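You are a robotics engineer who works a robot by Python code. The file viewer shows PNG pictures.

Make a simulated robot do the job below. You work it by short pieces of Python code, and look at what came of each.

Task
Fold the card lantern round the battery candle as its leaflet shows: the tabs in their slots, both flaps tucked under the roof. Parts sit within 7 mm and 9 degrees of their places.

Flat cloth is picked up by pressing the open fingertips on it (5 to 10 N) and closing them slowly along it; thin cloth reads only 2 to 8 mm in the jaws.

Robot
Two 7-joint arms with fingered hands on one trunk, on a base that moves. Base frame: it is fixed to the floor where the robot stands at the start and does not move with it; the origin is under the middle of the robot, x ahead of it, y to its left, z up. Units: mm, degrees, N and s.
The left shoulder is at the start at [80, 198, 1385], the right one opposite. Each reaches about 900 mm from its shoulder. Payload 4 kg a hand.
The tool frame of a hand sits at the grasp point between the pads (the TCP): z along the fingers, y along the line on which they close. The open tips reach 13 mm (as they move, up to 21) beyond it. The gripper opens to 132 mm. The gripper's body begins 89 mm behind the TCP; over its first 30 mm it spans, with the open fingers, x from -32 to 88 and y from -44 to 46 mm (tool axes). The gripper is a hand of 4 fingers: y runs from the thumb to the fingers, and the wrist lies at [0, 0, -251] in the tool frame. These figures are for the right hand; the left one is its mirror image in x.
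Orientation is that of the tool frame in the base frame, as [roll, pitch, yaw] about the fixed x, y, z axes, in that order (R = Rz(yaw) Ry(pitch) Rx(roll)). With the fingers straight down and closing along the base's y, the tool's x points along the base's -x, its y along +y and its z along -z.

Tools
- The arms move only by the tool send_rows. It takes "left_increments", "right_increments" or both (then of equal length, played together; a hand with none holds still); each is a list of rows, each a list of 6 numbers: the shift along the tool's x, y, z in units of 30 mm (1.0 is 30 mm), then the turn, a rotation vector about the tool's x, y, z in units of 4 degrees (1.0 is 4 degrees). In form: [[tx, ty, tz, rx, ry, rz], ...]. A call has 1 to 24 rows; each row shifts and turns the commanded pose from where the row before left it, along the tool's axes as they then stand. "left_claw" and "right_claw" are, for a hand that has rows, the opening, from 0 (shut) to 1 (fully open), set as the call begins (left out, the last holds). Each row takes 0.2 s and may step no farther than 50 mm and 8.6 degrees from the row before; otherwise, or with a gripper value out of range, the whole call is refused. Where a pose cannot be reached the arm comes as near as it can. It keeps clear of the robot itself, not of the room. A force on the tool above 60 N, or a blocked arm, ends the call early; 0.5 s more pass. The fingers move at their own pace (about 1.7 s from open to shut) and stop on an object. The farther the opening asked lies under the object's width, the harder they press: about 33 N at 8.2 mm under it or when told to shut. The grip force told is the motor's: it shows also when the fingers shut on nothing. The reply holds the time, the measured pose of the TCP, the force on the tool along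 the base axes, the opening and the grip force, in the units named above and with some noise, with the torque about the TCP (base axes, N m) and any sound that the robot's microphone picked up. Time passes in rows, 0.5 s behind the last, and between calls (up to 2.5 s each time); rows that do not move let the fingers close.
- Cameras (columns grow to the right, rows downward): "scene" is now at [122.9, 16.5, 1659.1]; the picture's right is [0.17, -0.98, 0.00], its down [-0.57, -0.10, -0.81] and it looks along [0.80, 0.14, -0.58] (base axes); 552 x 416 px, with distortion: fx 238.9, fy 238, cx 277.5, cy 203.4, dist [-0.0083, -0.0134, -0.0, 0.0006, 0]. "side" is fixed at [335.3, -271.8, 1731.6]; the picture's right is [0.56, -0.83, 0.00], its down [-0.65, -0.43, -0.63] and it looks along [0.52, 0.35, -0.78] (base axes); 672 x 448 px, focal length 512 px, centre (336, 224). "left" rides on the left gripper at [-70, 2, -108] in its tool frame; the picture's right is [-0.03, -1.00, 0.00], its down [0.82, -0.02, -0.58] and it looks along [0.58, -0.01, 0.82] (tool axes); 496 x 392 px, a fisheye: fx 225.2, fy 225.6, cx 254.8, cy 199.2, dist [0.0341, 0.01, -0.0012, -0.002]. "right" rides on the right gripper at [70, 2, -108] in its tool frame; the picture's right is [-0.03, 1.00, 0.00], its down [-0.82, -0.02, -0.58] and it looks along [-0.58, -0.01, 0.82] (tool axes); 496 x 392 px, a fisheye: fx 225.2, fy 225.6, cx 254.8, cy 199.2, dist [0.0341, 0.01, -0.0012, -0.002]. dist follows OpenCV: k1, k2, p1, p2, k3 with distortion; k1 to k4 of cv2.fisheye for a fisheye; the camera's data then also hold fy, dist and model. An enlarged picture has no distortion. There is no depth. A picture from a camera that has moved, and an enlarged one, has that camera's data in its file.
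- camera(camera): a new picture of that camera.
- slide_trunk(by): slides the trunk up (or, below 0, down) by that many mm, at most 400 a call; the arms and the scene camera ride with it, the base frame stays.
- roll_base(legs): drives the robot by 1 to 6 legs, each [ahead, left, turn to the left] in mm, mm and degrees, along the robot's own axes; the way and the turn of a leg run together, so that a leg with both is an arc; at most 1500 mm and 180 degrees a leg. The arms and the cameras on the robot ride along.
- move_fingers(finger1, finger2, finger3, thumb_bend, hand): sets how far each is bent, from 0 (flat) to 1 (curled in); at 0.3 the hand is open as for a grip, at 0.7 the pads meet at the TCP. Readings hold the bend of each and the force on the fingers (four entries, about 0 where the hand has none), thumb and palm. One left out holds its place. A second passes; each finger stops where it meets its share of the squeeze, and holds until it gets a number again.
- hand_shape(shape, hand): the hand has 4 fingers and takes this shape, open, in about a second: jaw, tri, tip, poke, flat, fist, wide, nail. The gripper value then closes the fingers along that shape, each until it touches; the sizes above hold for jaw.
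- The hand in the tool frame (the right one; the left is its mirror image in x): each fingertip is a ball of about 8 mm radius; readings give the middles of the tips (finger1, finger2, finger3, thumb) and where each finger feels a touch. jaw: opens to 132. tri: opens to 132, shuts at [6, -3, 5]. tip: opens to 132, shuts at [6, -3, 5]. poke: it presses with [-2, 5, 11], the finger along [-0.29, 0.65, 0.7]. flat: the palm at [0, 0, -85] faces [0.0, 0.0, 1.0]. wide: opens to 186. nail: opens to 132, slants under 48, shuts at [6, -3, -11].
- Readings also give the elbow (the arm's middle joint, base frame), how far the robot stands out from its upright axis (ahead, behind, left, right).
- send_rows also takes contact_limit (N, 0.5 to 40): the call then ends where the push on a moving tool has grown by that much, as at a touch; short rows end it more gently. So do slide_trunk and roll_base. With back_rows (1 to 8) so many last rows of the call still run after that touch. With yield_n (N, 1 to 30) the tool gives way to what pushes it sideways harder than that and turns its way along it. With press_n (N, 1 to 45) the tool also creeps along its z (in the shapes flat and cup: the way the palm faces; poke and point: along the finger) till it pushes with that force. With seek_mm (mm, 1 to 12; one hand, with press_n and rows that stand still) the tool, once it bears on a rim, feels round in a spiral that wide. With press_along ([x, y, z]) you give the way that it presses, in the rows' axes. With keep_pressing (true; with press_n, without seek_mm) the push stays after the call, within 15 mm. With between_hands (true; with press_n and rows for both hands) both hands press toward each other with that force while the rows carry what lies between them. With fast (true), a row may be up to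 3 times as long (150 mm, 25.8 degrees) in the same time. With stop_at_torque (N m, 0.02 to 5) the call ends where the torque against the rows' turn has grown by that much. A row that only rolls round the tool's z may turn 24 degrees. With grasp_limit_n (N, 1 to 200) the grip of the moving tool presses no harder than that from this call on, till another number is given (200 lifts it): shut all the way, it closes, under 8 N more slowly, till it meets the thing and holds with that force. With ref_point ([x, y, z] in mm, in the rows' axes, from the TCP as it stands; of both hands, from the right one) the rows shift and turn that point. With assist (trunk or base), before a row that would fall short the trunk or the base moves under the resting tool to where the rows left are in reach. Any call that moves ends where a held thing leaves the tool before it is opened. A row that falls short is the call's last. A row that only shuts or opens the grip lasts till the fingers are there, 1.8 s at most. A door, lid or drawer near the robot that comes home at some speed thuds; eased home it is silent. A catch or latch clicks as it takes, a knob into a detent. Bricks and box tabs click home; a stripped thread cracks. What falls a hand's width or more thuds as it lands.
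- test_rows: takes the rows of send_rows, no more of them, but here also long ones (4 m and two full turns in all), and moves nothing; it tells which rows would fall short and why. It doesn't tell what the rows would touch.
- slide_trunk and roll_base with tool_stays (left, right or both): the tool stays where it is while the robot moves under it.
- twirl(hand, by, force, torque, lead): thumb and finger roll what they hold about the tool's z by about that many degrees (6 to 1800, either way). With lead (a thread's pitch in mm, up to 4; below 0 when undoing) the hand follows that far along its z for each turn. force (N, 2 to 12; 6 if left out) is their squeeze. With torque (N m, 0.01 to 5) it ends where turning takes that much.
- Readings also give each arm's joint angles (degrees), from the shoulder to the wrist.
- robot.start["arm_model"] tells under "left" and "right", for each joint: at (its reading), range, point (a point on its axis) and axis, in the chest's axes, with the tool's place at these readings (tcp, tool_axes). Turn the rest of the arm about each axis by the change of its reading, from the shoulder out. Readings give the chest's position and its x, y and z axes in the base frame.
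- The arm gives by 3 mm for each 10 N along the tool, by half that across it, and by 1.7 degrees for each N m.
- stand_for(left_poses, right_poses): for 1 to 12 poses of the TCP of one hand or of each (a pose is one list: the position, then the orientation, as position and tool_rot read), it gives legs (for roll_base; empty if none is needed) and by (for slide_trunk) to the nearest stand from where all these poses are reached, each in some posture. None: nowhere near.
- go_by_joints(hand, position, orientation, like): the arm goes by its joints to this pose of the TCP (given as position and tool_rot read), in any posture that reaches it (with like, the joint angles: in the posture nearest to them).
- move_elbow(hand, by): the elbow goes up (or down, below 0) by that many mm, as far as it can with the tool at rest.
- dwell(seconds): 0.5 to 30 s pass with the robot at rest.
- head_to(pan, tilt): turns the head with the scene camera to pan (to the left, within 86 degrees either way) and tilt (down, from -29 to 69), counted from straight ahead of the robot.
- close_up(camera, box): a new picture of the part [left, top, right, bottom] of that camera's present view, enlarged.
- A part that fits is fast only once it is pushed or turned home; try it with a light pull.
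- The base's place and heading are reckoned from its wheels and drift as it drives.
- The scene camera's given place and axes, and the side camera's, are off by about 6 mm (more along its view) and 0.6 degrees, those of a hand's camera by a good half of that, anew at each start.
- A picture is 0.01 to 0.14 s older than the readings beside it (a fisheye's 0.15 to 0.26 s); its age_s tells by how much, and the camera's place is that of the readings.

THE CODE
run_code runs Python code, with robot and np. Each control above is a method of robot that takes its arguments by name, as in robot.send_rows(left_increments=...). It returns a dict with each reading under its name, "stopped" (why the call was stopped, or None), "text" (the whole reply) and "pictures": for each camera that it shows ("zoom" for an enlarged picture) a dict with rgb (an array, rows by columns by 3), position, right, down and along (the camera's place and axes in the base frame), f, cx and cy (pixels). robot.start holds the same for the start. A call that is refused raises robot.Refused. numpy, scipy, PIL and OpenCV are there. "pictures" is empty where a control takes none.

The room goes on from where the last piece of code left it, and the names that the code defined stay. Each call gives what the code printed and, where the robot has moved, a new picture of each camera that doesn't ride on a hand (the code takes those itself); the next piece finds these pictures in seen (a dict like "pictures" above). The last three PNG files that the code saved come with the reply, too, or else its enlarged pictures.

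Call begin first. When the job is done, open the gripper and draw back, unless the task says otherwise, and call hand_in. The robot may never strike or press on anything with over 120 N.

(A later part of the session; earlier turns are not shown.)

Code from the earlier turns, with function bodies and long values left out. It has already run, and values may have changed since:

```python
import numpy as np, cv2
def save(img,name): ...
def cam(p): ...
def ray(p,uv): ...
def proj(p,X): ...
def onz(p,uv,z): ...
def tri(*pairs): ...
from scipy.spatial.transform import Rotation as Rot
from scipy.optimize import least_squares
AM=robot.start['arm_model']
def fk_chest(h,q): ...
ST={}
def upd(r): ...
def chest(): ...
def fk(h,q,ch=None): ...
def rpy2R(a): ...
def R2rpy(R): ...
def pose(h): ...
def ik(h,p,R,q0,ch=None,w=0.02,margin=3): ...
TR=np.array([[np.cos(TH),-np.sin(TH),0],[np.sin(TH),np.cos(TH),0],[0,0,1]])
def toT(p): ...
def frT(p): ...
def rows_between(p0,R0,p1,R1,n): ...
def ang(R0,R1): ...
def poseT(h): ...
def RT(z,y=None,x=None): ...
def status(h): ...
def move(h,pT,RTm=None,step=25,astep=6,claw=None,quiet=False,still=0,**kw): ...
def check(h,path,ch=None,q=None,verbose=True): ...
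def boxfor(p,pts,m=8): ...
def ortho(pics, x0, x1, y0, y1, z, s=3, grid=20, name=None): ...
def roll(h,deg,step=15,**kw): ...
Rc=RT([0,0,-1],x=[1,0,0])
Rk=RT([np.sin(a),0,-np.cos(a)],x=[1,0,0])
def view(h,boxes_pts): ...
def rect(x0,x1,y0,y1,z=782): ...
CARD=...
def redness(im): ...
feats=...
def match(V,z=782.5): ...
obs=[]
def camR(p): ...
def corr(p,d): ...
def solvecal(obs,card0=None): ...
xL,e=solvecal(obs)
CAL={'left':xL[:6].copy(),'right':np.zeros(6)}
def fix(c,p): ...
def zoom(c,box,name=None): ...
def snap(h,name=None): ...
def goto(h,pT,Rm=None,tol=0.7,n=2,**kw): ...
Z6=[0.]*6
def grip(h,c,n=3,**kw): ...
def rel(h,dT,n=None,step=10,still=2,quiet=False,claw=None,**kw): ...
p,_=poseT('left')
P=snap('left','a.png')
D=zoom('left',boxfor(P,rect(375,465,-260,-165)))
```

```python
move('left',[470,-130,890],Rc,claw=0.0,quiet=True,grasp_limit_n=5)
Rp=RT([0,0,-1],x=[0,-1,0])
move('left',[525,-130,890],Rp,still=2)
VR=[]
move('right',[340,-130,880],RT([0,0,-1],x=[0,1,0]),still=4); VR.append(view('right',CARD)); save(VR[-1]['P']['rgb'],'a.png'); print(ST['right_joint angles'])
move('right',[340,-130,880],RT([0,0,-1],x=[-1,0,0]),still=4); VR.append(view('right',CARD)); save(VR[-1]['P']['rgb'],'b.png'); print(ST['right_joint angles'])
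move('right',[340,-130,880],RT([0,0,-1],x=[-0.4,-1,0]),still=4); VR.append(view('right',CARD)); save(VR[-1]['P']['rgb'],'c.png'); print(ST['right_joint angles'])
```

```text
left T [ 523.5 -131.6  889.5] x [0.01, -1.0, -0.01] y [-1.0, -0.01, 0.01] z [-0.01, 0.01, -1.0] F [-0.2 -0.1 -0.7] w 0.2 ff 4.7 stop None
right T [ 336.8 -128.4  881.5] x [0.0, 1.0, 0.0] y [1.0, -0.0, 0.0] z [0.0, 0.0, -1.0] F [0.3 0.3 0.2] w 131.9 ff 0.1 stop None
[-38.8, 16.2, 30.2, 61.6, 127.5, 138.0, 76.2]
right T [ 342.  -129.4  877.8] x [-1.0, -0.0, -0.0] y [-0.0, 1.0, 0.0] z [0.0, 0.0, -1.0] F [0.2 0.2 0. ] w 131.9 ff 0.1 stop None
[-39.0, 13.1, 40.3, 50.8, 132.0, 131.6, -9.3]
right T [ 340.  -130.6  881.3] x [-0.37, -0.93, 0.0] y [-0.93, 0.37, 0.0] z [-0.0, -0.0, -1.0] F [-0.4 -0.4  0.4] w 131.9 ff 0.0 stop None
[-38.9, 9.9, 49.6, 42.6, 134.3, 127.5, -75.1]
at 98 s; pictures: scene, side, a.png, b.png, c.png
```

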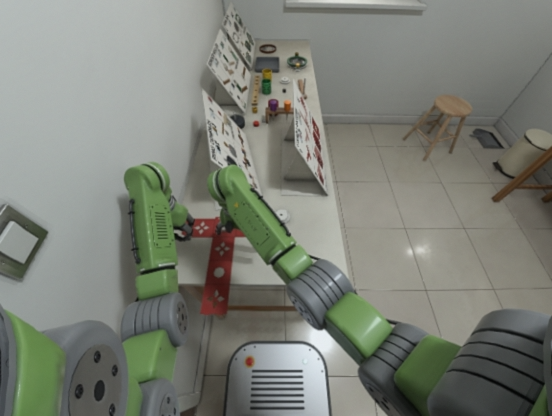

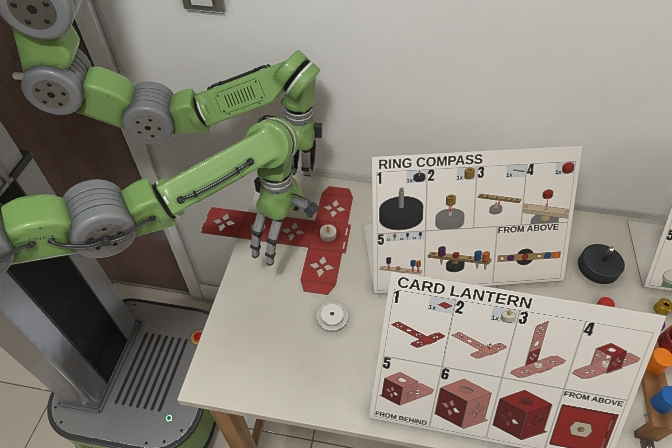

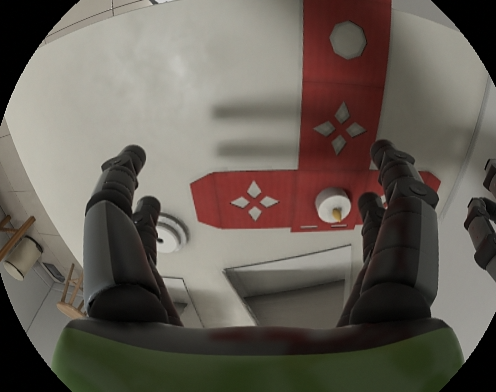

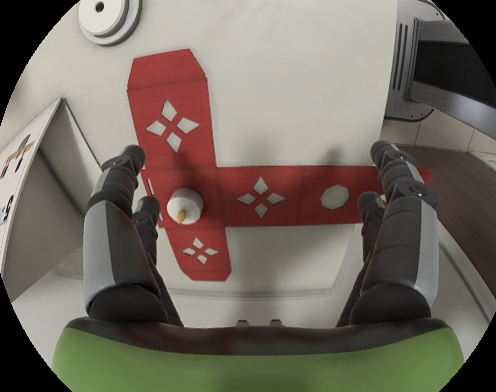

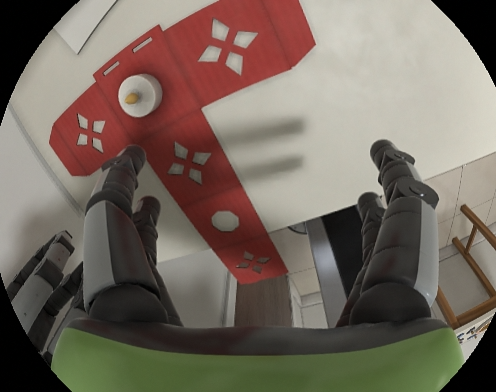

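```python
obsR=[]
for V in VR:
    m=match(V); print({k:(np.round(v[0][:2]-feats[k][:2],1).tolist()) for k,v in m.items()})
    for k,v in m.items(): obsR.append((V['P'],k,frT(v[0])))
xR,e=solvecal(obsR); print(np.round(xR,2).tolist(),e)
xR2,e=solvecal(obsR,xL[6:]); print(np.round(xR2,2).tolist(),e)
CAL['right']=xR[:6].copy()
ortho([fix('right',VR[1]['P']),fix('right',VR[0]['P'])],100,620,-450,-150,781,s=2,name='a.png',grid=20)
move('right',[200,-60,900],RT([0,0,-1],x=[-1,0,0]),still=2)
move('left',[525,-40,900],Rp,still=2)
```

```text
{'nearD': [-3.8, 2.2], 'backD': [-2.2, 5.0], 'hole': [-2.8, 6.8], 'slotR': [-2.2, 0.8], 'cL': [-0.2, 3.5], 'cR': [-2.8, 3.5]}
{'farD': [-7.2, -0.2], 'nearD': [-11.0, -0.5], 'backD': [-9.2, 1.8], 'hole': [-9.0, 3.5], 'slotR': [-10.0, -1.0], 'cL': [-8.0, 0.5], 'cR': [-10.0, 0.2]}
{'farD': [-7.8, -3.5], 'nearD': [-10.0, -4.5], 'backD': [-9.0, -2.0], 'hole': [-9.2, 0.0], 'frontD': [-9.2, 3.5], 'slotL': [-8.0, -4.2], 'slotR': [-9.0, -4.8], 'cL': [-9.0, -5.8], 'cR': [-9.5, -3.8]}
[-0.25, 4.62, 3.27, 0.35, -0.44, -0.17, -4.82, -1.68, 0.17, 2.2, -0.02] 0.6917006546420751
[-1.48, 10.36, 6.1, 1.6, -0.44, 0.32, -3.56, -1.73, -0.03, -0.98, 0.02] 2.178889664372819
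right T [200.  -60.5 898.2] x [-1.0, -0.0, -0.0] y [0.0, 1.0, -0.01] z [0.0, -0.01, -1.0] F [-0.7 -0.  -0.4] w 131.9 ff 0.0 stop None
left T [524.9 -39.8 899. ] x [-0.0, -1.0, 0.0] y [-1.0, 0.0, -0.0] z [0.0, -0.0, -1.0] F [0.2 0.5 0.7] w 0.2 ff 4.8 stop None
at 102 s; pictures: scene, side, a.png
```

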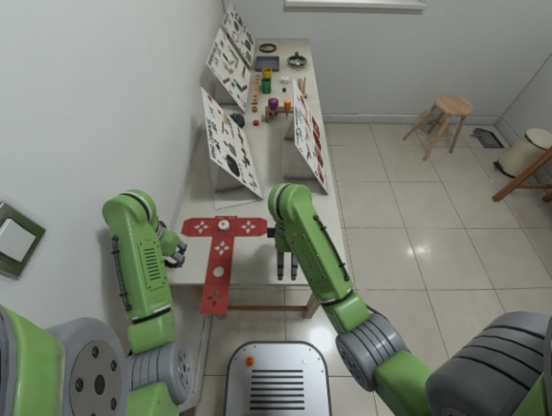

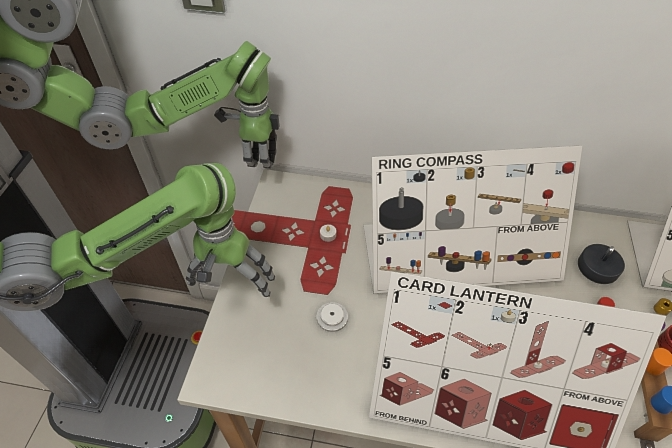

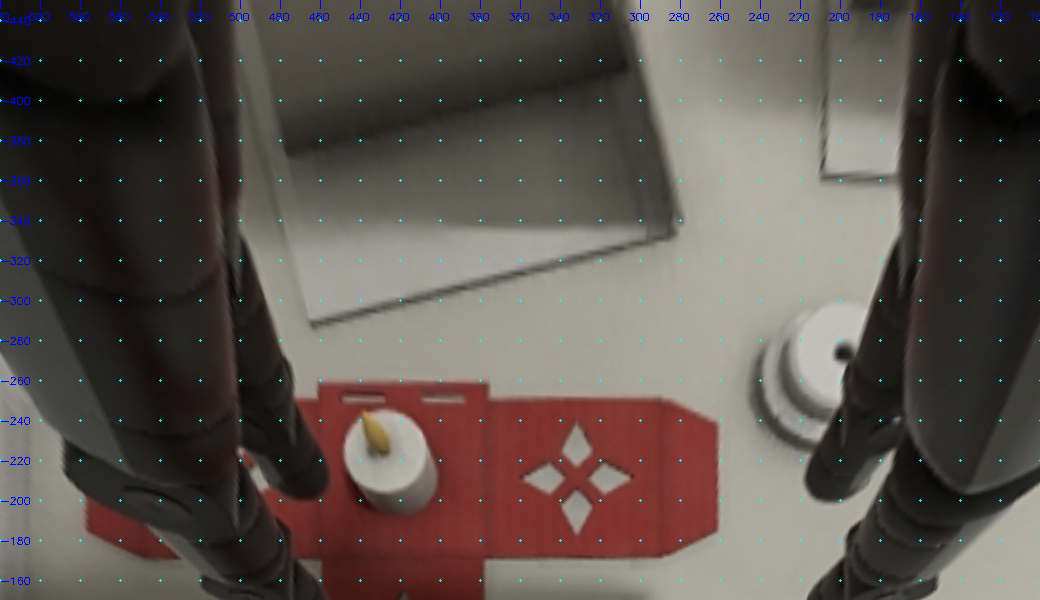

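```python
def solvecal2(obs,usef=True,usez=True,sc0=None,pw=0.7):
    def f(x):
        d=x[:6]; dx,dy,th,sc,zz,fs=x[6:]; out=[]
        for p,k,W in obs:
            Rm=camR(p); dc=Rm.T@(W-np.array(p['position'])); 
            th0=np.arctan2(np.hypot(dc[0],dc[1]),dc[2]); ph=np.arctan2(dc[1],dc[0]); t1=th0*(1+fs/100)
            dc=np.array([np.sin(t1)*np.cos(ph),np.sin(t1)*np.sin(ph),np.cos(t1)])
            q=corr(p,d); dd=camR(q)@dc; o=q['position']
            X=toT(o+dd*(782.3+zz-o[2])/dd[2])[:2]
            F=np.array(feats[k][:2])-[423,-209.5]; c,s=np.cos(np.radians(th)),np.sin(np.radians(th))
            F=(1+sc/100)*np.array([c*F[0]-s*F[1],s*F[0]+c*F[1]])+[423+dx,-209.5+dy]
            out+=list(X-F)
        out+=list(d[:3]/3*pw)+list(d[3:]/0.35*pw)+[zz*(0.05 if usez else 20),fs*(0.05 if usef else 20)]
        if sc0 is not None: out+=[(sc-sc0)*20]
        return np.array(out)
    s=least_squares(f,np.zeros(12)); return s.x,np.sqrt(np.mean(s.fun[:2*len(obs)]**2)),s.fun[:2*len(obs)].reshape(-1,2)
for nm,o_ in(('L',obs),('R',obsR)):
  for uf,uz in((0,0),(1,0),(0,1),(1,1)):
    x,e,res=solvecal2(o_,uf,uz,-1.09); print(nm,uf,uz,np.round(x,2).tolist(),round(e,2))
print(res)
```

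```text
L 0 0 [1.51, -0.63, 0.31, 0.16, 0.18, 0.3, -3.46, -1.78, -0.1, -1.09, 0.0, -0.0] 0.38
L 1 0 [1.54, -0.59, -1.15, 0.15, 0.18, 0.29, -3.46, -1.82, -0.09, -1.09, -0.0, -0.55] 0.37
L 0 1 [1.51, -0.45, 0.04, 0.16, 0.18, 0.3, -3.46, -1.78, -0.1, -1.09, 0.33, -0.0] 0.38
L 1 1 [1.54, -1.11, -0.58, 0.16, 0.18, 0.29, -3.45, -1.82, -0.09, -1.09, -0.95, -0.63] 0.37
R 0 0 [-0.31, 2.67, 9.72, 0.38, -0.42, -0.15, -7.34, 0.95, 0.17, -1.09, 0.0, -0.0] 0.67
R 1 0 [0.25, 2.52, 3.75, 0.31, -0.52, -0.24, -7.25, 1.0, 0.25, -1.09, 0.0, -2.3] 0.68
R 0 1 [-0.24, 5.9, 4.91, 0.33, -0.43, -0.16, -7.39, 0.97, 0.17, -1.09, 6.02, -0.0] 0.68
R 1 1 [0.19, 3.62, 3.08, 0.3, -0.51, -0.23, -7.28, 1.0, 0.24, -1.09, 2.02, -1.94] 0.68
[[ 0.6  0.3]
 [ 0.5  0.7]
 [ 0.6  0.4]
 [ 0.2  0.2]
 [ 0.5  0.3]
 [ 0.7  0.5]
 [-0.8 -0.8]
 [-0.1 -0.9]
 [-0.1 -0.6]
 [ 0.1 -1.3]
 [-0.1 -0.8]
 [-0.  -1. ]
 [ 0.1 -1. ]
 [-0.4  1.1]
 [-0.1  0.3]
 [-0.1  1. ]
 [-0.3  0.9]
 [-0.4  1. ]
 [ 0.2  1.1]
 [-0.   0.6]
 [-0.8 -1.9]
 [-0.1  0.1]]
at 102 s; pictures: none, as the robot has not moved
```

```python
Rr=RT([0,0,-1],x=[-1,0,0])
move('right',[310,-90,830],Rr,claw=0.1,still=3)
r=move('right',[310,-90,778],Rr,step=2.5,contact_limit=2.5); print(ST['right_fingertips'])
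rel('right',[0,0,40],claw=1,still=4)
VR.append(view('right',CARD)); save(VR[-1]['P']['rgb'],'a.png')
```

```text
right T [308.8 -88.8 831.8] x [-1.0, -0.0, 0.0] y [-0.0, 1.0, -0.0] z [-0.0, -0.0, -1.0] F [-0.2  0.1  0.3] w 18.9 ff 0.0 stop None
right T [311.3 -90.  794.9] x [-1.0, -0.0, 0.0] y [-0.0, 1.0, -0.0] z [-0.0, -0.0, -1.0] F [ 0.2 -0.5  0.1] w 12.8 ff 0.1 stop stopped in row 17 (right hand): the force on the tool changed by as much as was asked; the commanded pose now lies on the row's line, as far along as the tool got
[[18.6, 14.1, 5.2], [-17.9, 15.1, 5.1], [-18.4, -13.8, 5.1], [17.4, -13.8, 4.7]]
right T [310.5 -89.7 833.1] x [-1.0, -0.0, 0.0] y [-0.0, 1.0, -0.0] z [0.0, -0.0, -1.0] F [ 0.7  1.  -0.1] w 130.7 ff 0.1 stop None
at 110 s; pictures: scene, side, a.png
```

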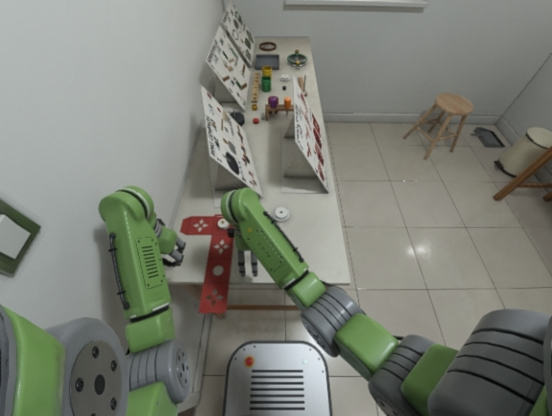

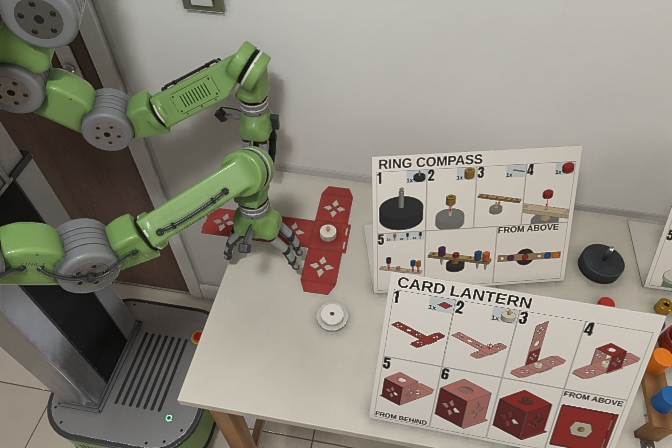

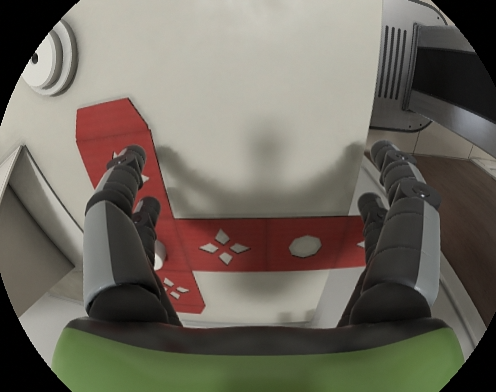

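```python
CAL['right']=solvecal2(obsR,0,0,-1.09)[0][:6]
def tipsT(h):
    p,R=poseT(h); return np.array(ST[h+'_fingertips'])@R.T+p
def drawtips(P,h,img=None):
    im=np.ascontiguousarray(P['rgb'].copy()) if img is None else img
    for t in tipsT(h):
        W=frT(t); d=W-np.array(P['position']); d/=np.linalg.norm(d); a=np.cross(d,[0.3,0.2,1]); a/=np.linalg.norm(a); b=np.cross(d,a)
        uv=proj(P,[W+8*(np.cos(t_)*a+np.sin(t_)*b) for t_ in np.linspace(0,6.283,30)])
        cv2.polylines(im,[np.round(uv*8).astype(np.int32)],True,(0,255,255),1,cv2.LINE_AA,3)
    return im
grip('right',0.2,n=6)
Z=zoom('right',[190,120,330,250]); save(drawtips(Z,'right'),'a.png')
grip('left',0.2,n=4)
Z=zoom('left',[180,120,320,250]); save(drawtips(Z,'left'),'b.png')
```

```text
right T [310.5 -89.7 833.1] x [-1.0, -0.0, 0.0] y [-0.0, 1.0, -0.0] z [0.0, -0.0, -1.0] F [-0.5  0.1  0.7] w 25.0 ff 0.1 stop None
[0.1, 0.1, 0.1, 0.0, 0.0, 0.0] [[18.4, 20.9, 7.0], [-18.1, 21.8, 5.1], [-18.6, -21.1, 5.7], [17.3, -21.3, 5.3]]
left T [526.4 -39.1 897.9] x [-0.0, -1.0, 0.0] y [-1.0, 0.0, -0.0] z [0.0, -0.0, -1.0] F [ 0.1 -1.2  0.8] w 26.5 ff 0.1 stop None
[0.0, 0.0, 0.0, 0.1, 0.1, 0.0] [[-18.3, 21.4, 6.0], [18.0, 21.1, 4.9], [18.0, -20.6, 6.4], [-18.8, -21.1, 5.0]]
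at 115 s; pictures: scene, side, a.png, b.png
```

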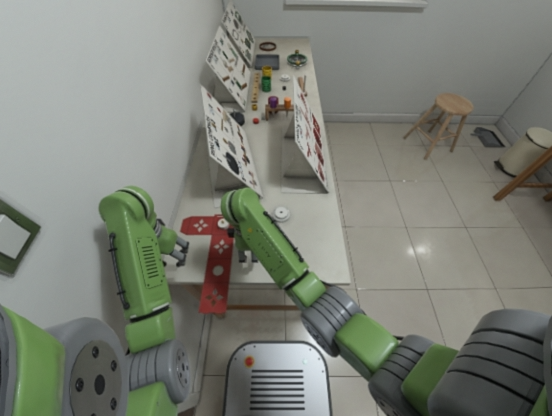

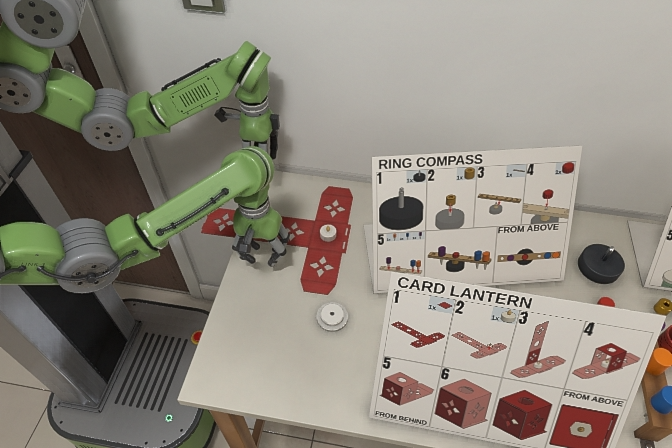

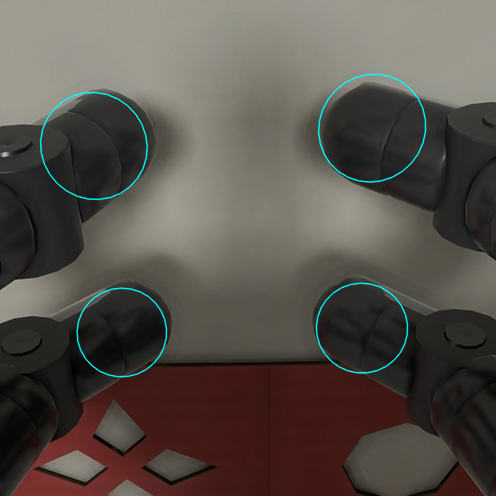

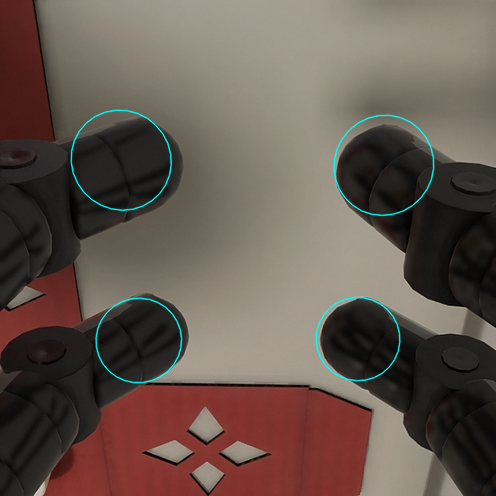

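```python
HB,HR,HF=87.0,76.2,85.0
CR=np.array([415.7,-208.5]); CLf=np.array([419.5,-212.0])
ZH=782.0
def dirv(a): a=np.radians(a); return np.array([0,np.cos(a),np.sin(a)])   # 0: +Y (flat), 90: up, 180: -Y, 270: down
def chain(a1,a2,a3,C=None):
    C=CR if C is None else C
    h0=np.array([C[0],C[1]+38.6,ZH]); h1=h0+HB*dirv(a1); h2=h1+HR*dirv(a1+a2); h3=h2+HF*dirv(a1+a2+a3)
    return h0,h1,h2,h3
def pinchpose(a1,a2,a3,s,tilt,camside,xin=12,off=0):
    h0,h1,h2,h3=chain(a1,a2,a3); A=a1+a2+a3; t=dirv(A); n=dirv(A+90)
    p=h2+s*t+off*n; p[0]=CR[0]-38.8+xin
    b=np.radians(tilt); z=np.cos(b)*np.array([1,0,0])+np.sin(b)*t
    return p,RT(z,x=camside*t)
ph1=[pinchpose(a,0,0,46,-15,1) for a in (0,30,60,90,110)]
ph2=[pinchpose(*a,36,15,-1) for a in [(90,0,0),(80,30,20),(75,60,50),(80,80,80),(90,90,90)]]
c0,C0=chest()
for dz in (0,-100):
    ch=(c0+[0,0,dz],C0); print('dz',dz)
    sols=[]
    rng=np.random.default_rng(0)
    for i in range(40):
        q0=np.array([rng.uniform(*r_) for r_ in AM['right']['range']]); q0[:4]=[-20,0,30,60]
        q,e=ik('right',frT(ph1[0][0]),TR@ph1[0][1],q0,ch)
        if e<1 and not any(np.abs(q[4:]-s[4:]).max()<40 for s in sols): sols.append(q)
    for s in sols:
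        print('branch'); o=check('right',ph1,ch,s)
    check('left',[(np.array([528,-212,795.]),Rp)],ch)
```

```text
dz 0
branch
[389.  39. 782.] err 0.0 [-37. -19.  12.  64. -70.  57.  29.] elbow [  4. 294. 978.] wrist [146. 104. 782.]
[389.  11. 887.] err 0.0 [ -32.  -41.   44.   76. -103.   53.   96.] elbow [  -6.  317. 1015.] wrist [146.  68. 919.]
[389. -65. 963.] err 0.0 [ -22.  -35.   61.   68. -127.   73.  140.] elbow [  32.  252. 1035.] wrist [ 146.  -33. 1020.]
[ 389. -170.  991.] err 0.0 [ -15.   -5.   56.   44. -134.   92.  162.] elbow [  65.  126. 1063.] wrist [ 146. -170. 1056.]
[ 389. -241.  979.] err 0.0 [ -13.   26.   35.   24. -133.   98.  167.] elbow [  80.   29. 1105.] wrist [ 146. -264. 1040.]
branch
[389.  39. 782.] err 0.0 [ -37.  -23.   20.   58.  141.  -58. -122.] elbow [  7. 290. 983.] wrist [146. 104. 782.]
[389.  11. 887.] err 0.0 [-32. -46.  54.  67. 108. -53. -60.] elbow [  -3.  312. 1030.] wrist [146.  68. 919.]
[389. -65. 963.] err 0.0 [-22. -41.  75.  55.  96. -72.  -5.] elbow [  33.  250. 1061.] wrist [ 146.  -33. 1020.]
[ 389. -170.  991.] err 0.0 [-15.  -8.  69.  30. 101. -90.  31.] elbow [  66.  125. 1090.] wrist [ 146. -170. 1056.]
[ 389. -241.  979.] err 0.0 [-13.  26.  42.  13. 107. -97.  42.] elbow [  82.   24. 1126.] wrist [ 146. -264. 1040.]
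[ 528. -212.  795.] err 0.0 [ 13.  10.  36.  50. 140. 118.  38.] elbow [ 462.   88. 1051.] wrist [ 528. -212. 1046.]
dz -100
branch
[389.  39. 782.] err 0.0 [-37. -32.  20.  88. -84.  47.  55.] elbow [-26. 333. 893.] wrist [146. 104. 782.]
[389.  11. 887.] err 0.0 [ -32.  -47.   49.   94. -120.   55.  119.] elbow [-14. 330. 925.] wrist [146.  68. 919.]
[389. -65. 963.] err 0.0 [ -22.  -35.   64.   82. -138.   81.  155.] elbow [ 36. 243. 941.] wrist [ 146.  -33. 1020.]
[ 389. -170.  991.] err 0.0 [ -15.  -10.   80.   34. -137.   95.  169.] elbow [  66.  124. 1018.] wrist [ 146. -170. 1056.]
[ 389. -241.  979.] err 7.3 [ -13.   24.   61.    5. -135.  101.  169.] elbow [  79.   28. 1073.] wrist [ 145. -270. 1034.]
branch
[389.  39. 782.] err 0.0 [ -37.  -41.   37.   75.  124.  -48. -105.] elbow [-22. 327. 910.] wrist [146. 104. 782.]
[389.  11. 887.] err 0.0 [-32. -60.  71.  77.  96. -53. -42.] elbow [-12. 327. 965.] wrist [146.  68. 919.]
[389. -65. 963.] err 0.0 [-22. -50.  91.  59.  91. -76.   9.] elbow [ 32. 252. 997.] wrist [ 146.  -33. 1020.]
[ 389. -170.  991.] err 0.0 [-15. -10.  83.  30. 100. -94.  45.] elbow [  66.  125. 1026.] wrist [ 146. -170. 1056.]
[ 389. -241.  979.] err 0.0 [ -13.   21.   60.   13.  107. -101.   57.] elbow [  79.   36. 1057.] wrist [ 146. -264. 1040.]
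[ 528. -212.  795.] err 0.0 [ 13.   8.  48.  53. 125. 142.  22.] elbow [463.  80. 977.] wrist [ 528. -212. 1046.]
at 115 s; pictures: none, as the robot has not moved
```

```python
o=check('right',ph2,None,np.array([-15,-8,69,30,101,-90,-149.]))
move('right',[200,-20,900],RT([0,0,-1],x=[-1,0,0]),still=3,claw=0.3)
# side & scene calibration on the card
def calfixed(c,prior_t=8,prior_r=0.7):
    P=robot.camera(camera=c)['pictures'][c]
    Zs=[robot.close_up(camera=c,box=boxfor(P,pts,14))['pictures']['zoom'] for pts in CARD]
    d=np.zeros(6)
    for it in range(2):
        V=dict(P=corr(P,d),Z=[corr(z,d) for z in Zs]); m=match(V); ob=[]
        for k,v in m.items():
            uv=proj(V['P'],frT(v[0]))[0]; F=(np.array(feats[k][:2])-[423,-209.5])*0.989+CLf; ob.append((uv,frT([F[0],F[1],782.3])))
        print(c,{k:np.round(v[0][:2]-feats[k][:2],1).tolist() for k,v in m.items()})
        s=least_squares(lambda x: np.r_[np.concatenate([(proj(corr(P,x),W)[0]-uv)*5 for uv,W in ob]),x[:3]/prior_t,x[3:]/prior_r],d); d=s.x
    return d
for c in ('side','scene'):
    try: CAL[c]=calfixed(c); print(CAL[c])
    except Exception as e: print(c,e)
```

```text
[ 389. -170.  981.] err 0.1 [ -15.   12.   22.   42.  137.  -95. -169.] elbow [  70.  107. 1024.] wrist [ 146. -170.  916.]
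[ 389. -204.  967.] err 0.0 [ -16.    8.   29.   39.  132.  -82. -136.] elbow [  69.  114. 1028.] wrist [ 146. -162.  917.]
[ 389. -237.  917.] err 0.0 [-15.   8.  39.  25. 119. -72. -86.] elbow [  73.   96. 1052.] wrist [ 146. -172.  922.]
[ 389. -244.  863.] err 0.0 [-14.  27.  30.   5. 110. -77. -35.] elbow [  85.   32. 1095.] wrist [ 146. -212.  919.]
[ 389. -246.  833.] err 9.8 [-14.  52. -12.  19. 107. -81.  -5.] elbow [  91.    1. 1097.] wrist [ 147. -234.  907.]
right T [199.8 -20.1 902.9] x [-1.0, -0.0, -0.0] y [-0.0, 1.0, 0.01] z [0.0, 0.01, -1.0] F [ 0.4  0.9 -0.2] w 39.3 ff 0.1 stop None
side {'farD': [0.2, -8.2], 'nearD': [-3.2, -9.0], 'backD': [-1.8, -6.8], 'hole': [-1.8, -5.0], 'slotL': [-0.8, -9.2], 'slotR': [-2.5, -9.8], 'cL': [-0.5, -7.8], 'cR': [-2.8, -8.2]}
side {'farD': [-4.5, -2.5], 'nearD': [-2.8, -2.8], 'backD': [-3.8, -3.2], 'hole': [-3.5, -3.8], 'slotL': [-4.0, -2.2], 'slotR': [-3.2, -2.2], 'cL': [-3.8, -3.2], 'cR': [-3.5, -3.0]}
[-8.9 -3.1 33.9 -0.2  0.1  0.1]
scene {'farD': [2.2, 4.2], 'nearD': [-4.0, 3.2], 'backD': [-1.2, 6.8], 'hole': [-1.5, 9.0], 'frontD': [-2.0, 12.0], 'slotL': [0.8, 2.8], 'slotR': [-1.8, 2.5], 'cL': [0.2, 5.2], 'cR': [-2.2, 4.8]}
scene {'farD': [-4.2, -2.5], 'nearD': [-3.2, -2.8], 'backD': [-3.5, -3.0], 'hole': [-3.5, -4.0], 'frontD': [-3.5, -3.8], 'slotL': [-4.0, -2.0], 'slotR': [-3.0, -2.0], 'cL': [-4.0, -3.0], 'cR': [-3.2, -3.0]}
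[-7.3 -1.9 41.4 -0.1  0.1  0.2]
at 117 s; pictures: scene, side, 176_zoom.png, 177_zoom.png, 178_zoom.png
```

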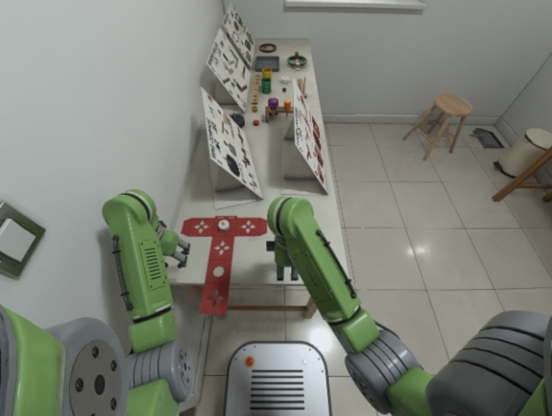

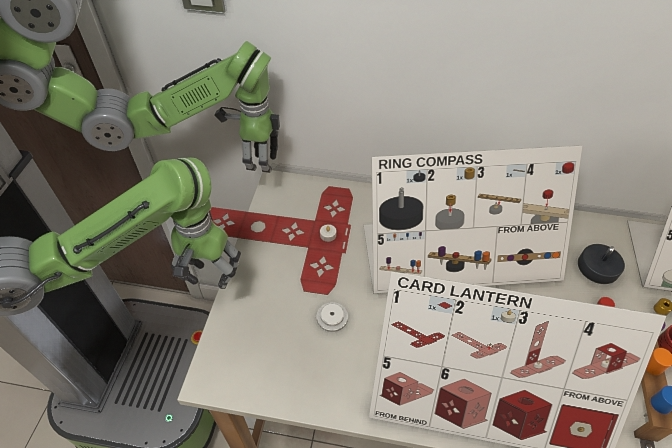

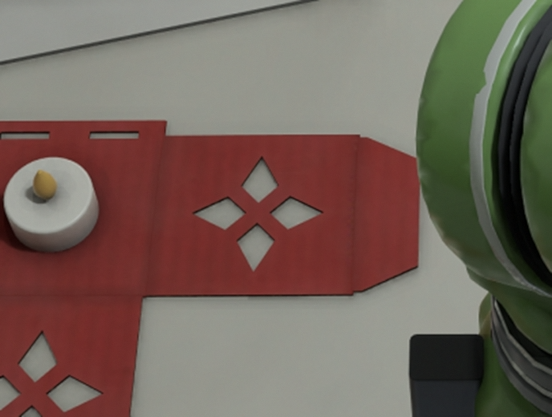

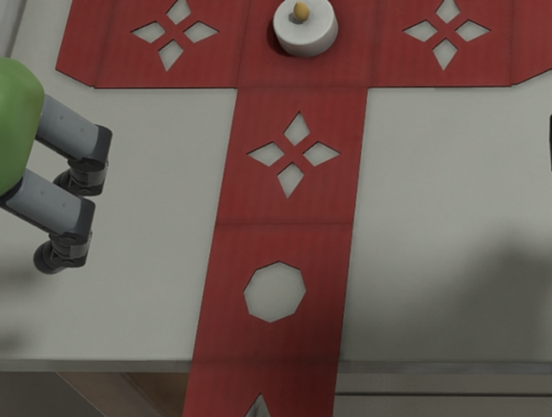

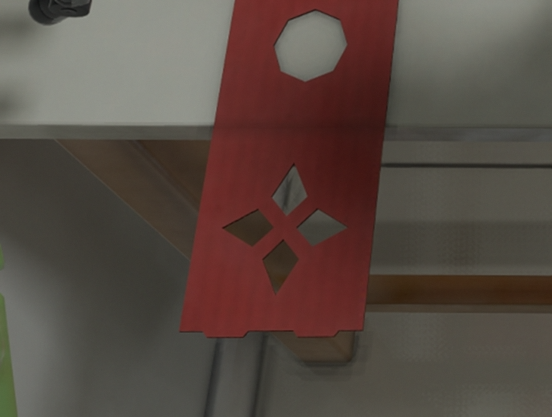

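```python
rel('left',[0,0,30],step=20,quiet=True); move('right',[200,20,960],Rr,quiet=True)
r=upd(robot.slide_trunk(by=-70)); status('left'); status('right'); print(toT(ST['chest position']))
p1,R1=ph1[0]
pre=np.array([320,70,930.])
q1,e=ik('right',frT(pre),TR@R1,[-32,-46,54,67,115,-55,-100]); print(q1,e, ST['right_joint angles'])
def simj(h,q1,n=8):
    q0=np.array(ST[h+'_joint angles'])
    for s in np.linspace(0,1,n+1):
        p,R,P=fk(h,q0+(q1-q0)*s); print(np.round(toT(p)),np.round(TR.T@R[:,2],2).tolist(),'wrist',np.round(toT(P[5])),'elbow',np.round(toT(P[3])))
simj('right',q1)
```

```text
left T [524.9 -38.9 858.2] x [-0.0, -1.0, 0.0] y [-1.0, -0.0, -0.0] z [0.0, -0.0, -1.0] F [0.3 0.3 0.2] w 26.5 ff 0.0 stop None
right T [201.   23.  889.7] x [-1.0, 0.0, 0.01] y [0.0, 1.0, -0.0] z [-0.01, 0.0, -1.0] F [-0.2 -0.   0.3] w 39.3 ff 0.1 stop None
[ 226.1  338.7 1262.8]
[-21.6 -63.   47.4  96.2 114.  -63.4 -84.4] 0.011178891014871734 [-36.5, -45.4, 81.1, 82.3, 105.0, 164.4, -38.5]
[201.  24. 890.] [-0.01, -0.0, -1.0] wrist [ 202.   24. 1141.] elbow [  33.  255. 1030.]
[124. -44. 876.] [-0.26, -0.28, -0.92] wrist [ 189.   27. 1109.] elbow [  22.  269. 1021.]
[  79. -110.  893.] [-0.38, -0.57, -0.73] wrist [ 174.   33. 1077.] elbow [  12.  286. 1014.]
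[  75. -161.  925.] [-0.33, -0.81, -0.49] wrist [ 158.   42. 1047.] elbow [   2.  304. 1009.]
[ 109. -187.  957.] [-0.13, -0.96, -0.25] wrist [ 142.   55. 1019.] elbow [  -7.  323. 1006.]
[ 168. -177.  977.] [0.17, -0.98, -0.07] wrist [125.  70. 993.] elbow [ -14.  344. 1005.]
[ 236. -128.  978.] [0.51, -0.86, 0.03] wrist [109.  89. 970.] elbow [ -21.  365. 1006.]
[292. -42. 961.] [0.79, -0.61, 0.05] wrist [ 92. 111. 949.] elbow [ -27.  387. 1009.]
[320.  70. 930.] [0.97, -0.26, 0.0] wrist [ 77. 135. 930.] elbow [ -31.  410. 1015.]
at 121 s; pictures: scene, side
```

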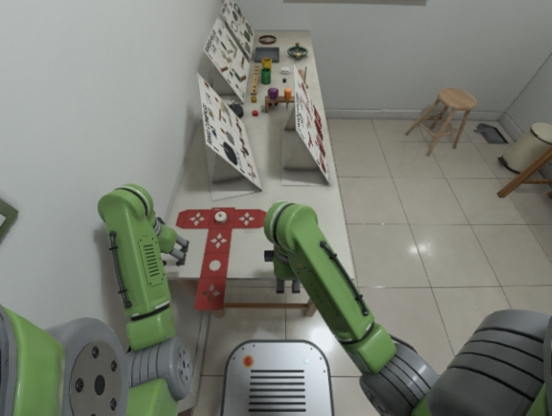

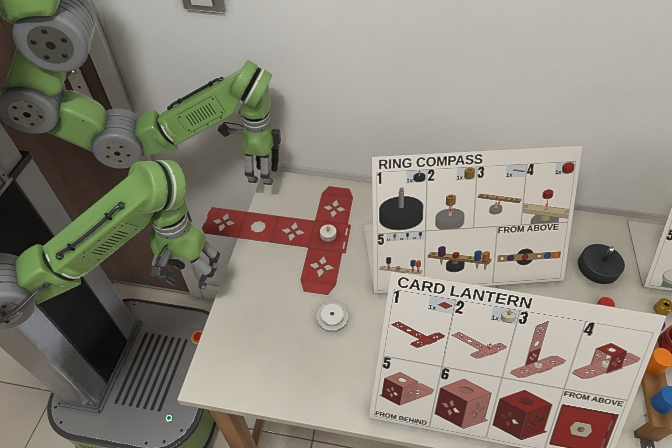

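```python
def gbj(h,pT,Rm,like):
    r=upd(robot.go_by_joints(hand=h,position=[float(v) for v in frT(pT)],orientation=[float(v) for v in R2rpy(TR@Rm)],like=[float(v) for v in like])); status(h); print(ST[h+'_joint angles']); return r
pre=np.array([330,30,930.])
q1,e=ik('right',frT(pre),TR@R1,q1); print(q1,e)
try: gbj('right',pre,R1,q1)
except robot.Refused as ex: print('refused',ex)
```

```text
[-19.9 -56.1  49.3  90.7 111.9 -65.1 -79.7] 0.0024551720798003124
right T [330.2  30.9 930.8] x [0.26, 0.97, -0.0] y [0.0, 0.0, 1.0] z [0.97, -0.26, 0.0] F [ 0.4  0.  -0.2] w 39.1 ff 0.1 stop None
[-20.0, -49.5, 37.8, 97.3, 110.9, -64.7, -78.1]
at 126 s; pictures: scene, side
```

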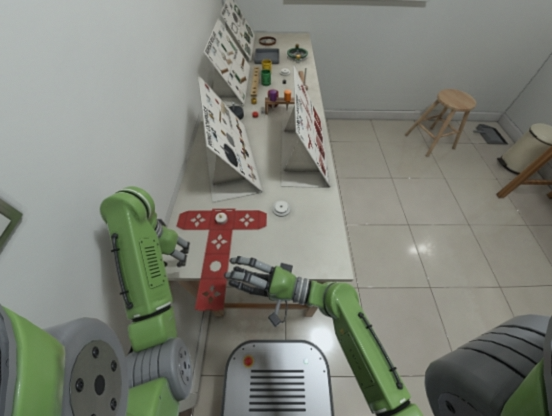

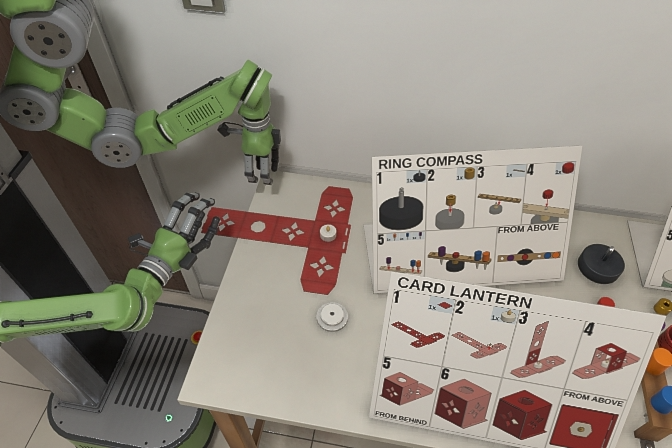

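```python
move('left',[528,-212,850],Rp,claw=0.02,still=2,grasp_limit_n=10)
move('left',[528,-212,802],Rp,still=2)
r=rel('left',[0,0,-10],step=1.5,contact_limit=2)
r=upd(robot.send_rows(left_increments=[Z6]*6,press_n=5,keep_pressing=True)); status('left'); print(r['text'][-300:]); print(ST['left_joint angles'],ST['left_finger forces'],ST['left_fingertips'])
snap('left','a.png'); zoom('side',[270,140,390,280],'b.png');
```

```text
left T [ 526.9 -210.4  850.3] x [-0.0, -1.0, 0.0] y [-1.0, 0.0, -0.0] z [0.0, -0.0, -1.0] F [ 0.4 -1.1 -0.3] w 2.2 ff 0.1 stop None
left T [ 527.9 -211.9  799.4] x [-0.0, -1.0, -0.0] y [-1.0, 0.0, -0.0] z [0.0, 0.0, -1.0] F [ 0.  -0.2  0.4] w 2.3 ff 0.1 stop None
left T [ 528.  -213.   796.6] x [-0.0, -1.0, -0.0] y [-1.0, 0.0, -0.0] z [0.0, -0.0, -1.0] F [-0.  -0.3 -0.7] w 2.3 ff 0.0 stop stopped in row 6 (left hand): the force on the tool changed by as much as was asked; the commanded pose now lies on the row's line, as far along as the tool got
left T [ 528.2 -212.8  796.2] x [-0.0, -1.0, -0.0] y [-1.0, 0.0, -0.0] z [0.0, -0.0, -1.0] F [-0.9  1.6  5. ] w 3.2 ff 0.0 stop None
[210.0, -140.0]
trunk travel left (down, up): [-674.0, 166.0]
robot x, y, heading: [518.5, 581.5, -66.2]
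stands out: [612.0, 275.0, 362.0, 312.0]
chest position: [521.4, 576.0, 1264.6]
chest axes: [[0.4087, -0.9127, -0.0007], [0.9127, 0.4087, 0.0], [0.0003, -0.0006, 1.0]]
head pan, tilt: [0.1, 55.1]
[12.7, 11.1, 35.3, 57.3, 132.6, 130.5, 30.0] [2.2, 0.7, 0.5, 0.0, 1.8, 0.0] [[-17.7, 9.4, 4.5], [17.9, 9.0, 5.3], [18.5, -9.0, 6.0], [-18.1, -8.7, 4.9]]
at 132 s; pictures: scene, side, a.png, b.png
```

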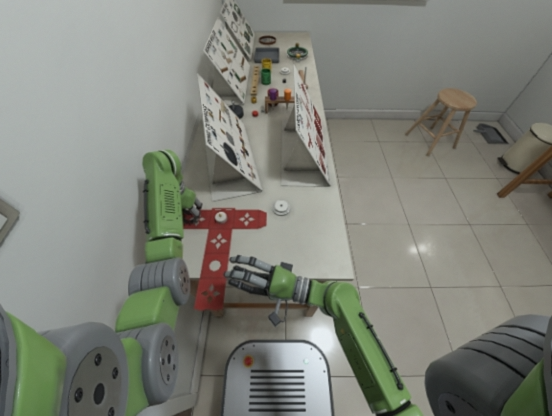

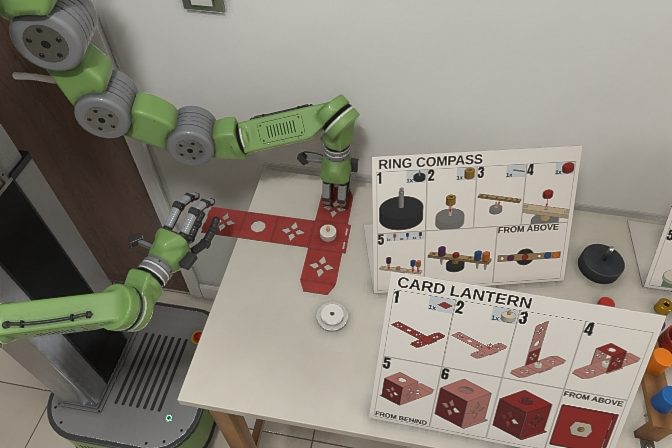

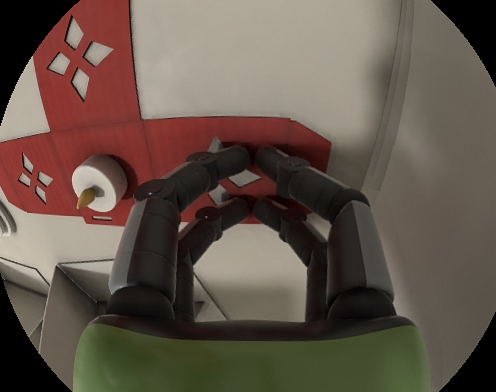

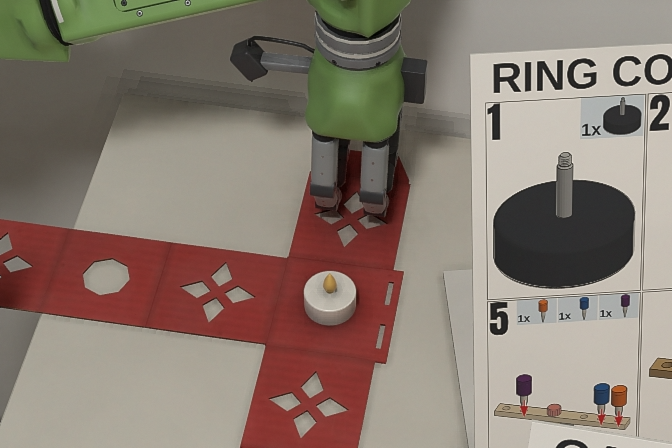

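```python
def links(h,q=None,ch=None):
    P=fk(h,ST[h+'_joint angles'] if q is None else q,ch)[2]; return np.array([toT(p) for p in P])
def clear_strip(L):
    pts=np.array([[459,-173.4+251*np.cos(a),782+251*np.sin(a)] for a in np.radians(np.arange(0,120,3))])
    out=[]
    for i,j in((2,3),(3,4),(4,5)):
        seg=L[i]+np.linspace(0,1,20)[:,None]*(L[j]-L[i]); out.append(np.linalg.norm(seg[:,None]-pts[None],axis=2).min())
    return np.round(out)
L=links('left'); print(L,clear_strip(L))
p,R=pose('left')
for q4 in (45,35,25,15):
    q0=np.array(ST['left_joint angles']); 
    def f(x):
        q=np.r_[x[:3],q4,x[3:]]; pp,RR,_=fk('left',q); return np.r_[pp-p,Rot.from_matrix(RR@R.T).as_rotvec()*200]
    s=least_squares(f,np.delete(q0,3)); q=np.r_[s.x[:3],q4,s.x[3:]]; L=links('left',q); print(np.round(q),round(s.cost,1),L[3],L[4],clear_strip(L))
```

```text
[[ 422.5  259.1 1364.8]
 [ 422.5  259.  1264.8]
 [ 429.5  227.3 1100. ]
 [ 461.3   84.4 1010.4]
 [ 483.7  -16.5  998.6]
 [ 527.4 -213.3 1047.7]
 [ 527.5 -213.4  977.7]] [93. 30. 30.]
[ 13.   6.  49.  45. 137. 124.  34.] 0.0 [ 461.    86.6 1030.8] [ 483.3  -13.3 1012. ] [109.  38.  36.]
[ 13.   4.  58.  35. 140. 119.  37.] 0.0 [ 460.9   87.1 1048.9] [ 482.9  -11.6 1024.1] [122.  47.  41.]
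[ 13.   3.  65.  25. 142. 114.  40.] 0.0 [ 461.1   86.4 1067.6] [ 482.7  -10.6 1036.7] [135.  57.  46.]
[ 13.   2.  72.  15. 145. 109.  42.] 0.0 [ 461.5   84.6 1086.7] [ 482.7  -10.3 1049.7] [148.  67.  50.]
at 132 s; pictures: none, as the robot has not moved
```

```python
r=rel('left',[0,62,0],step=4,still=1,press_n=5,keep_pressing=True)
zoom('side',[180,150,390,340],'a.png')
r=rel('left',[-60,0,0],step=4,still=2,press_n=5,keep_pressing=True)
zoom('side',[180,150,390,340],'b.png'); snap('left','c.png');
```

```text
left T [ 528.8 -151.2  796.8] x [-0.0, -1.0, 0.0] y [-1.0, 0.0, -0.0] z [-0.0, -0.0, -1.0] F [-1.1 -1.4  6.5] w 3.5 ff 0.0 stop None
left T [ 468.4 -149.8  797.1] x [-0.0, -1.0, 0.0] y [-1.0, 0.0, -0.01] z [0.01, -0.0, -1.0] F [2.2 0.5 6.3] w 3.7 ff 0.0 stop None
at 140 s; pictures: scene, side, a.png, b.png, c.png
```

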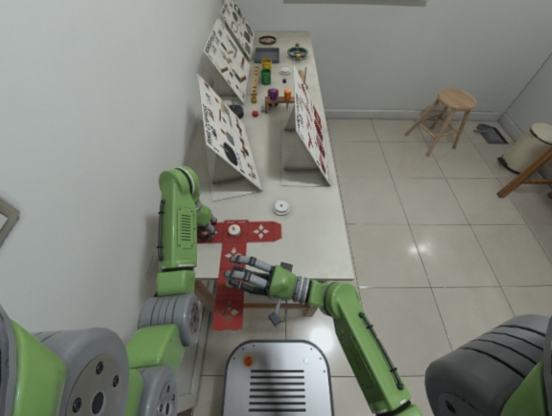

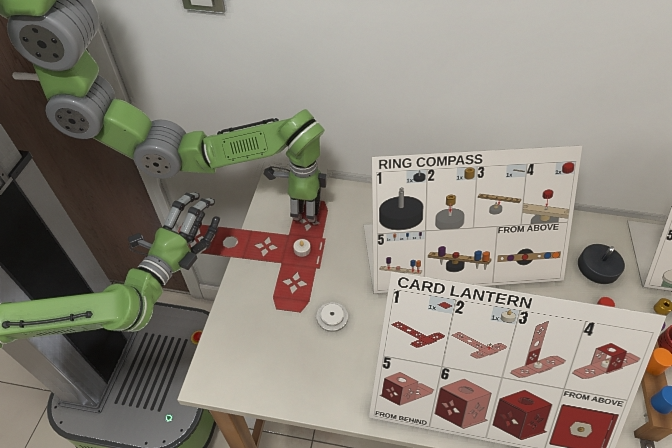

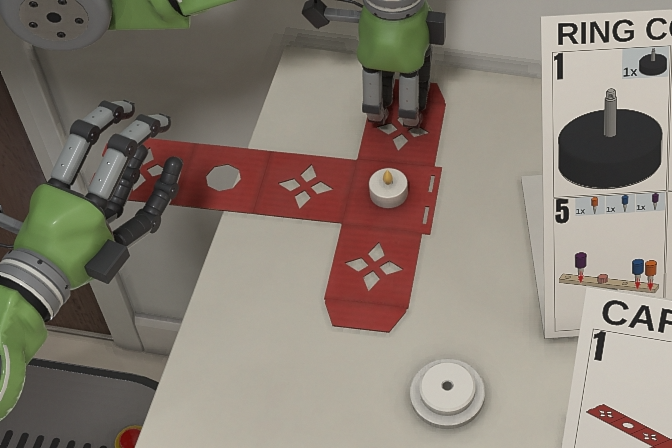

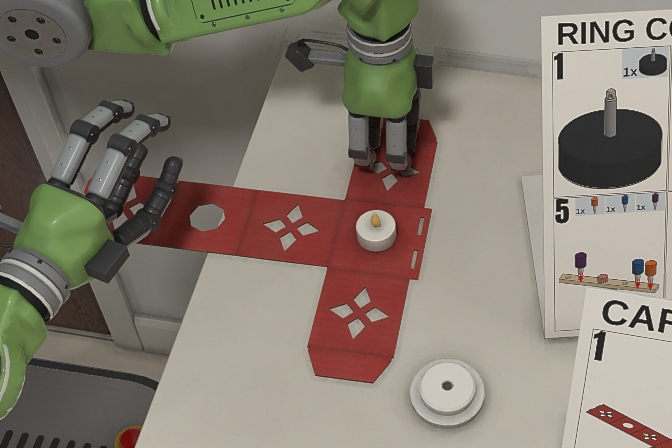

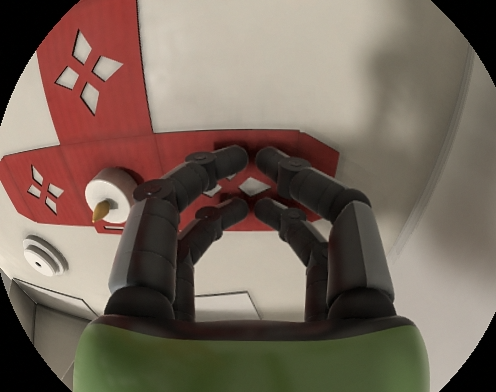

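```python
rel('left',[0,0,8],step=4,quiet=True)
a=np.radians(18); Rp2=RT([-np.sin(a),0,-np.cos(a)],x=[0,-1,0])
move('left',[464,-150,805],Rp2,astep=3,still=2)
r=rel('left',[0,0,-10],step=1.5,contact_limit=2)
r=upd(robot.send_rows(left_increments=[Z6]*6,press_n=5,keep_pressing=True)); status('left'); print(ST['left_finger forces'],ST['left_joint angles'])
L=links('left'); print(L)
P=snap('left'); Zs=[zoom('left',boxfor(P,rect(200,400,-200,-100))),zoom('left',boxfor(P,rect(310,410,-120,-10)))]
ortho([P]+Zs,190,530,-220,20,782.3,s=3,name='a.png')
P=snap('right','c.png'); Zs=[zoom('right',boxfor(P,rect(310,410,-200,0))),zoom('right',boxfor(P,rect(310,410,0,150)))]
ortho([P]+Zs,260,460,-220,160,782.3,s=2.5,name='b.png');
```

```text
left T [ 466.3 -149.1  805.4] x [-0.0, -1.0, 0.01] y [-0.95, 0.0, 0.31] z [-0.31, -0.01, -0.95] F [0.2 0.7 0. ] w 2.0 ff 0.0 stop None
left T [ 465.3 -150.8  800.1] x [-0.0, -1.0, 0.01] y [-0.95, 0.0, 0.31] z [-0.31, -0.01, -0.95] F [-0.3 -0.4  0.2] w 1.9 ff 0.0 stop stopped in row 7 (left hand): the force on the tool changed by as much as was asked; the commanded pose now lies on the row's line, as far along as the tool got
left T [ 464.2 -150.5  797.7] x [-0.0, -1.0, 0.01] y [-0.95, 0.0, 0.31] z [-0.31, -0.01, -0.95] F [ 1.  -0.   5.7] w 3.3 ff 0.0 stop None
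[0.1, 0.0, 0.1, 0.1, 6.2, 0.1] [16.3, -3.3, 40.8, 68.9, 142.8, 142.1, 24.0]
[[ 423.9  259.1 1364.4]
 [ 423.8  259.1 1264.4]
 [ 421.1  268.2 1096.7]
 [ 457.5  142.5  985.6]
 [ 486.3   42.7  978.6]
 [ 541.5 -148.5 1037.2]
 [ 520.2 -149.2  970.6]]
at 146 s; pictures: scene, side, a.png, c.png, b.png
```

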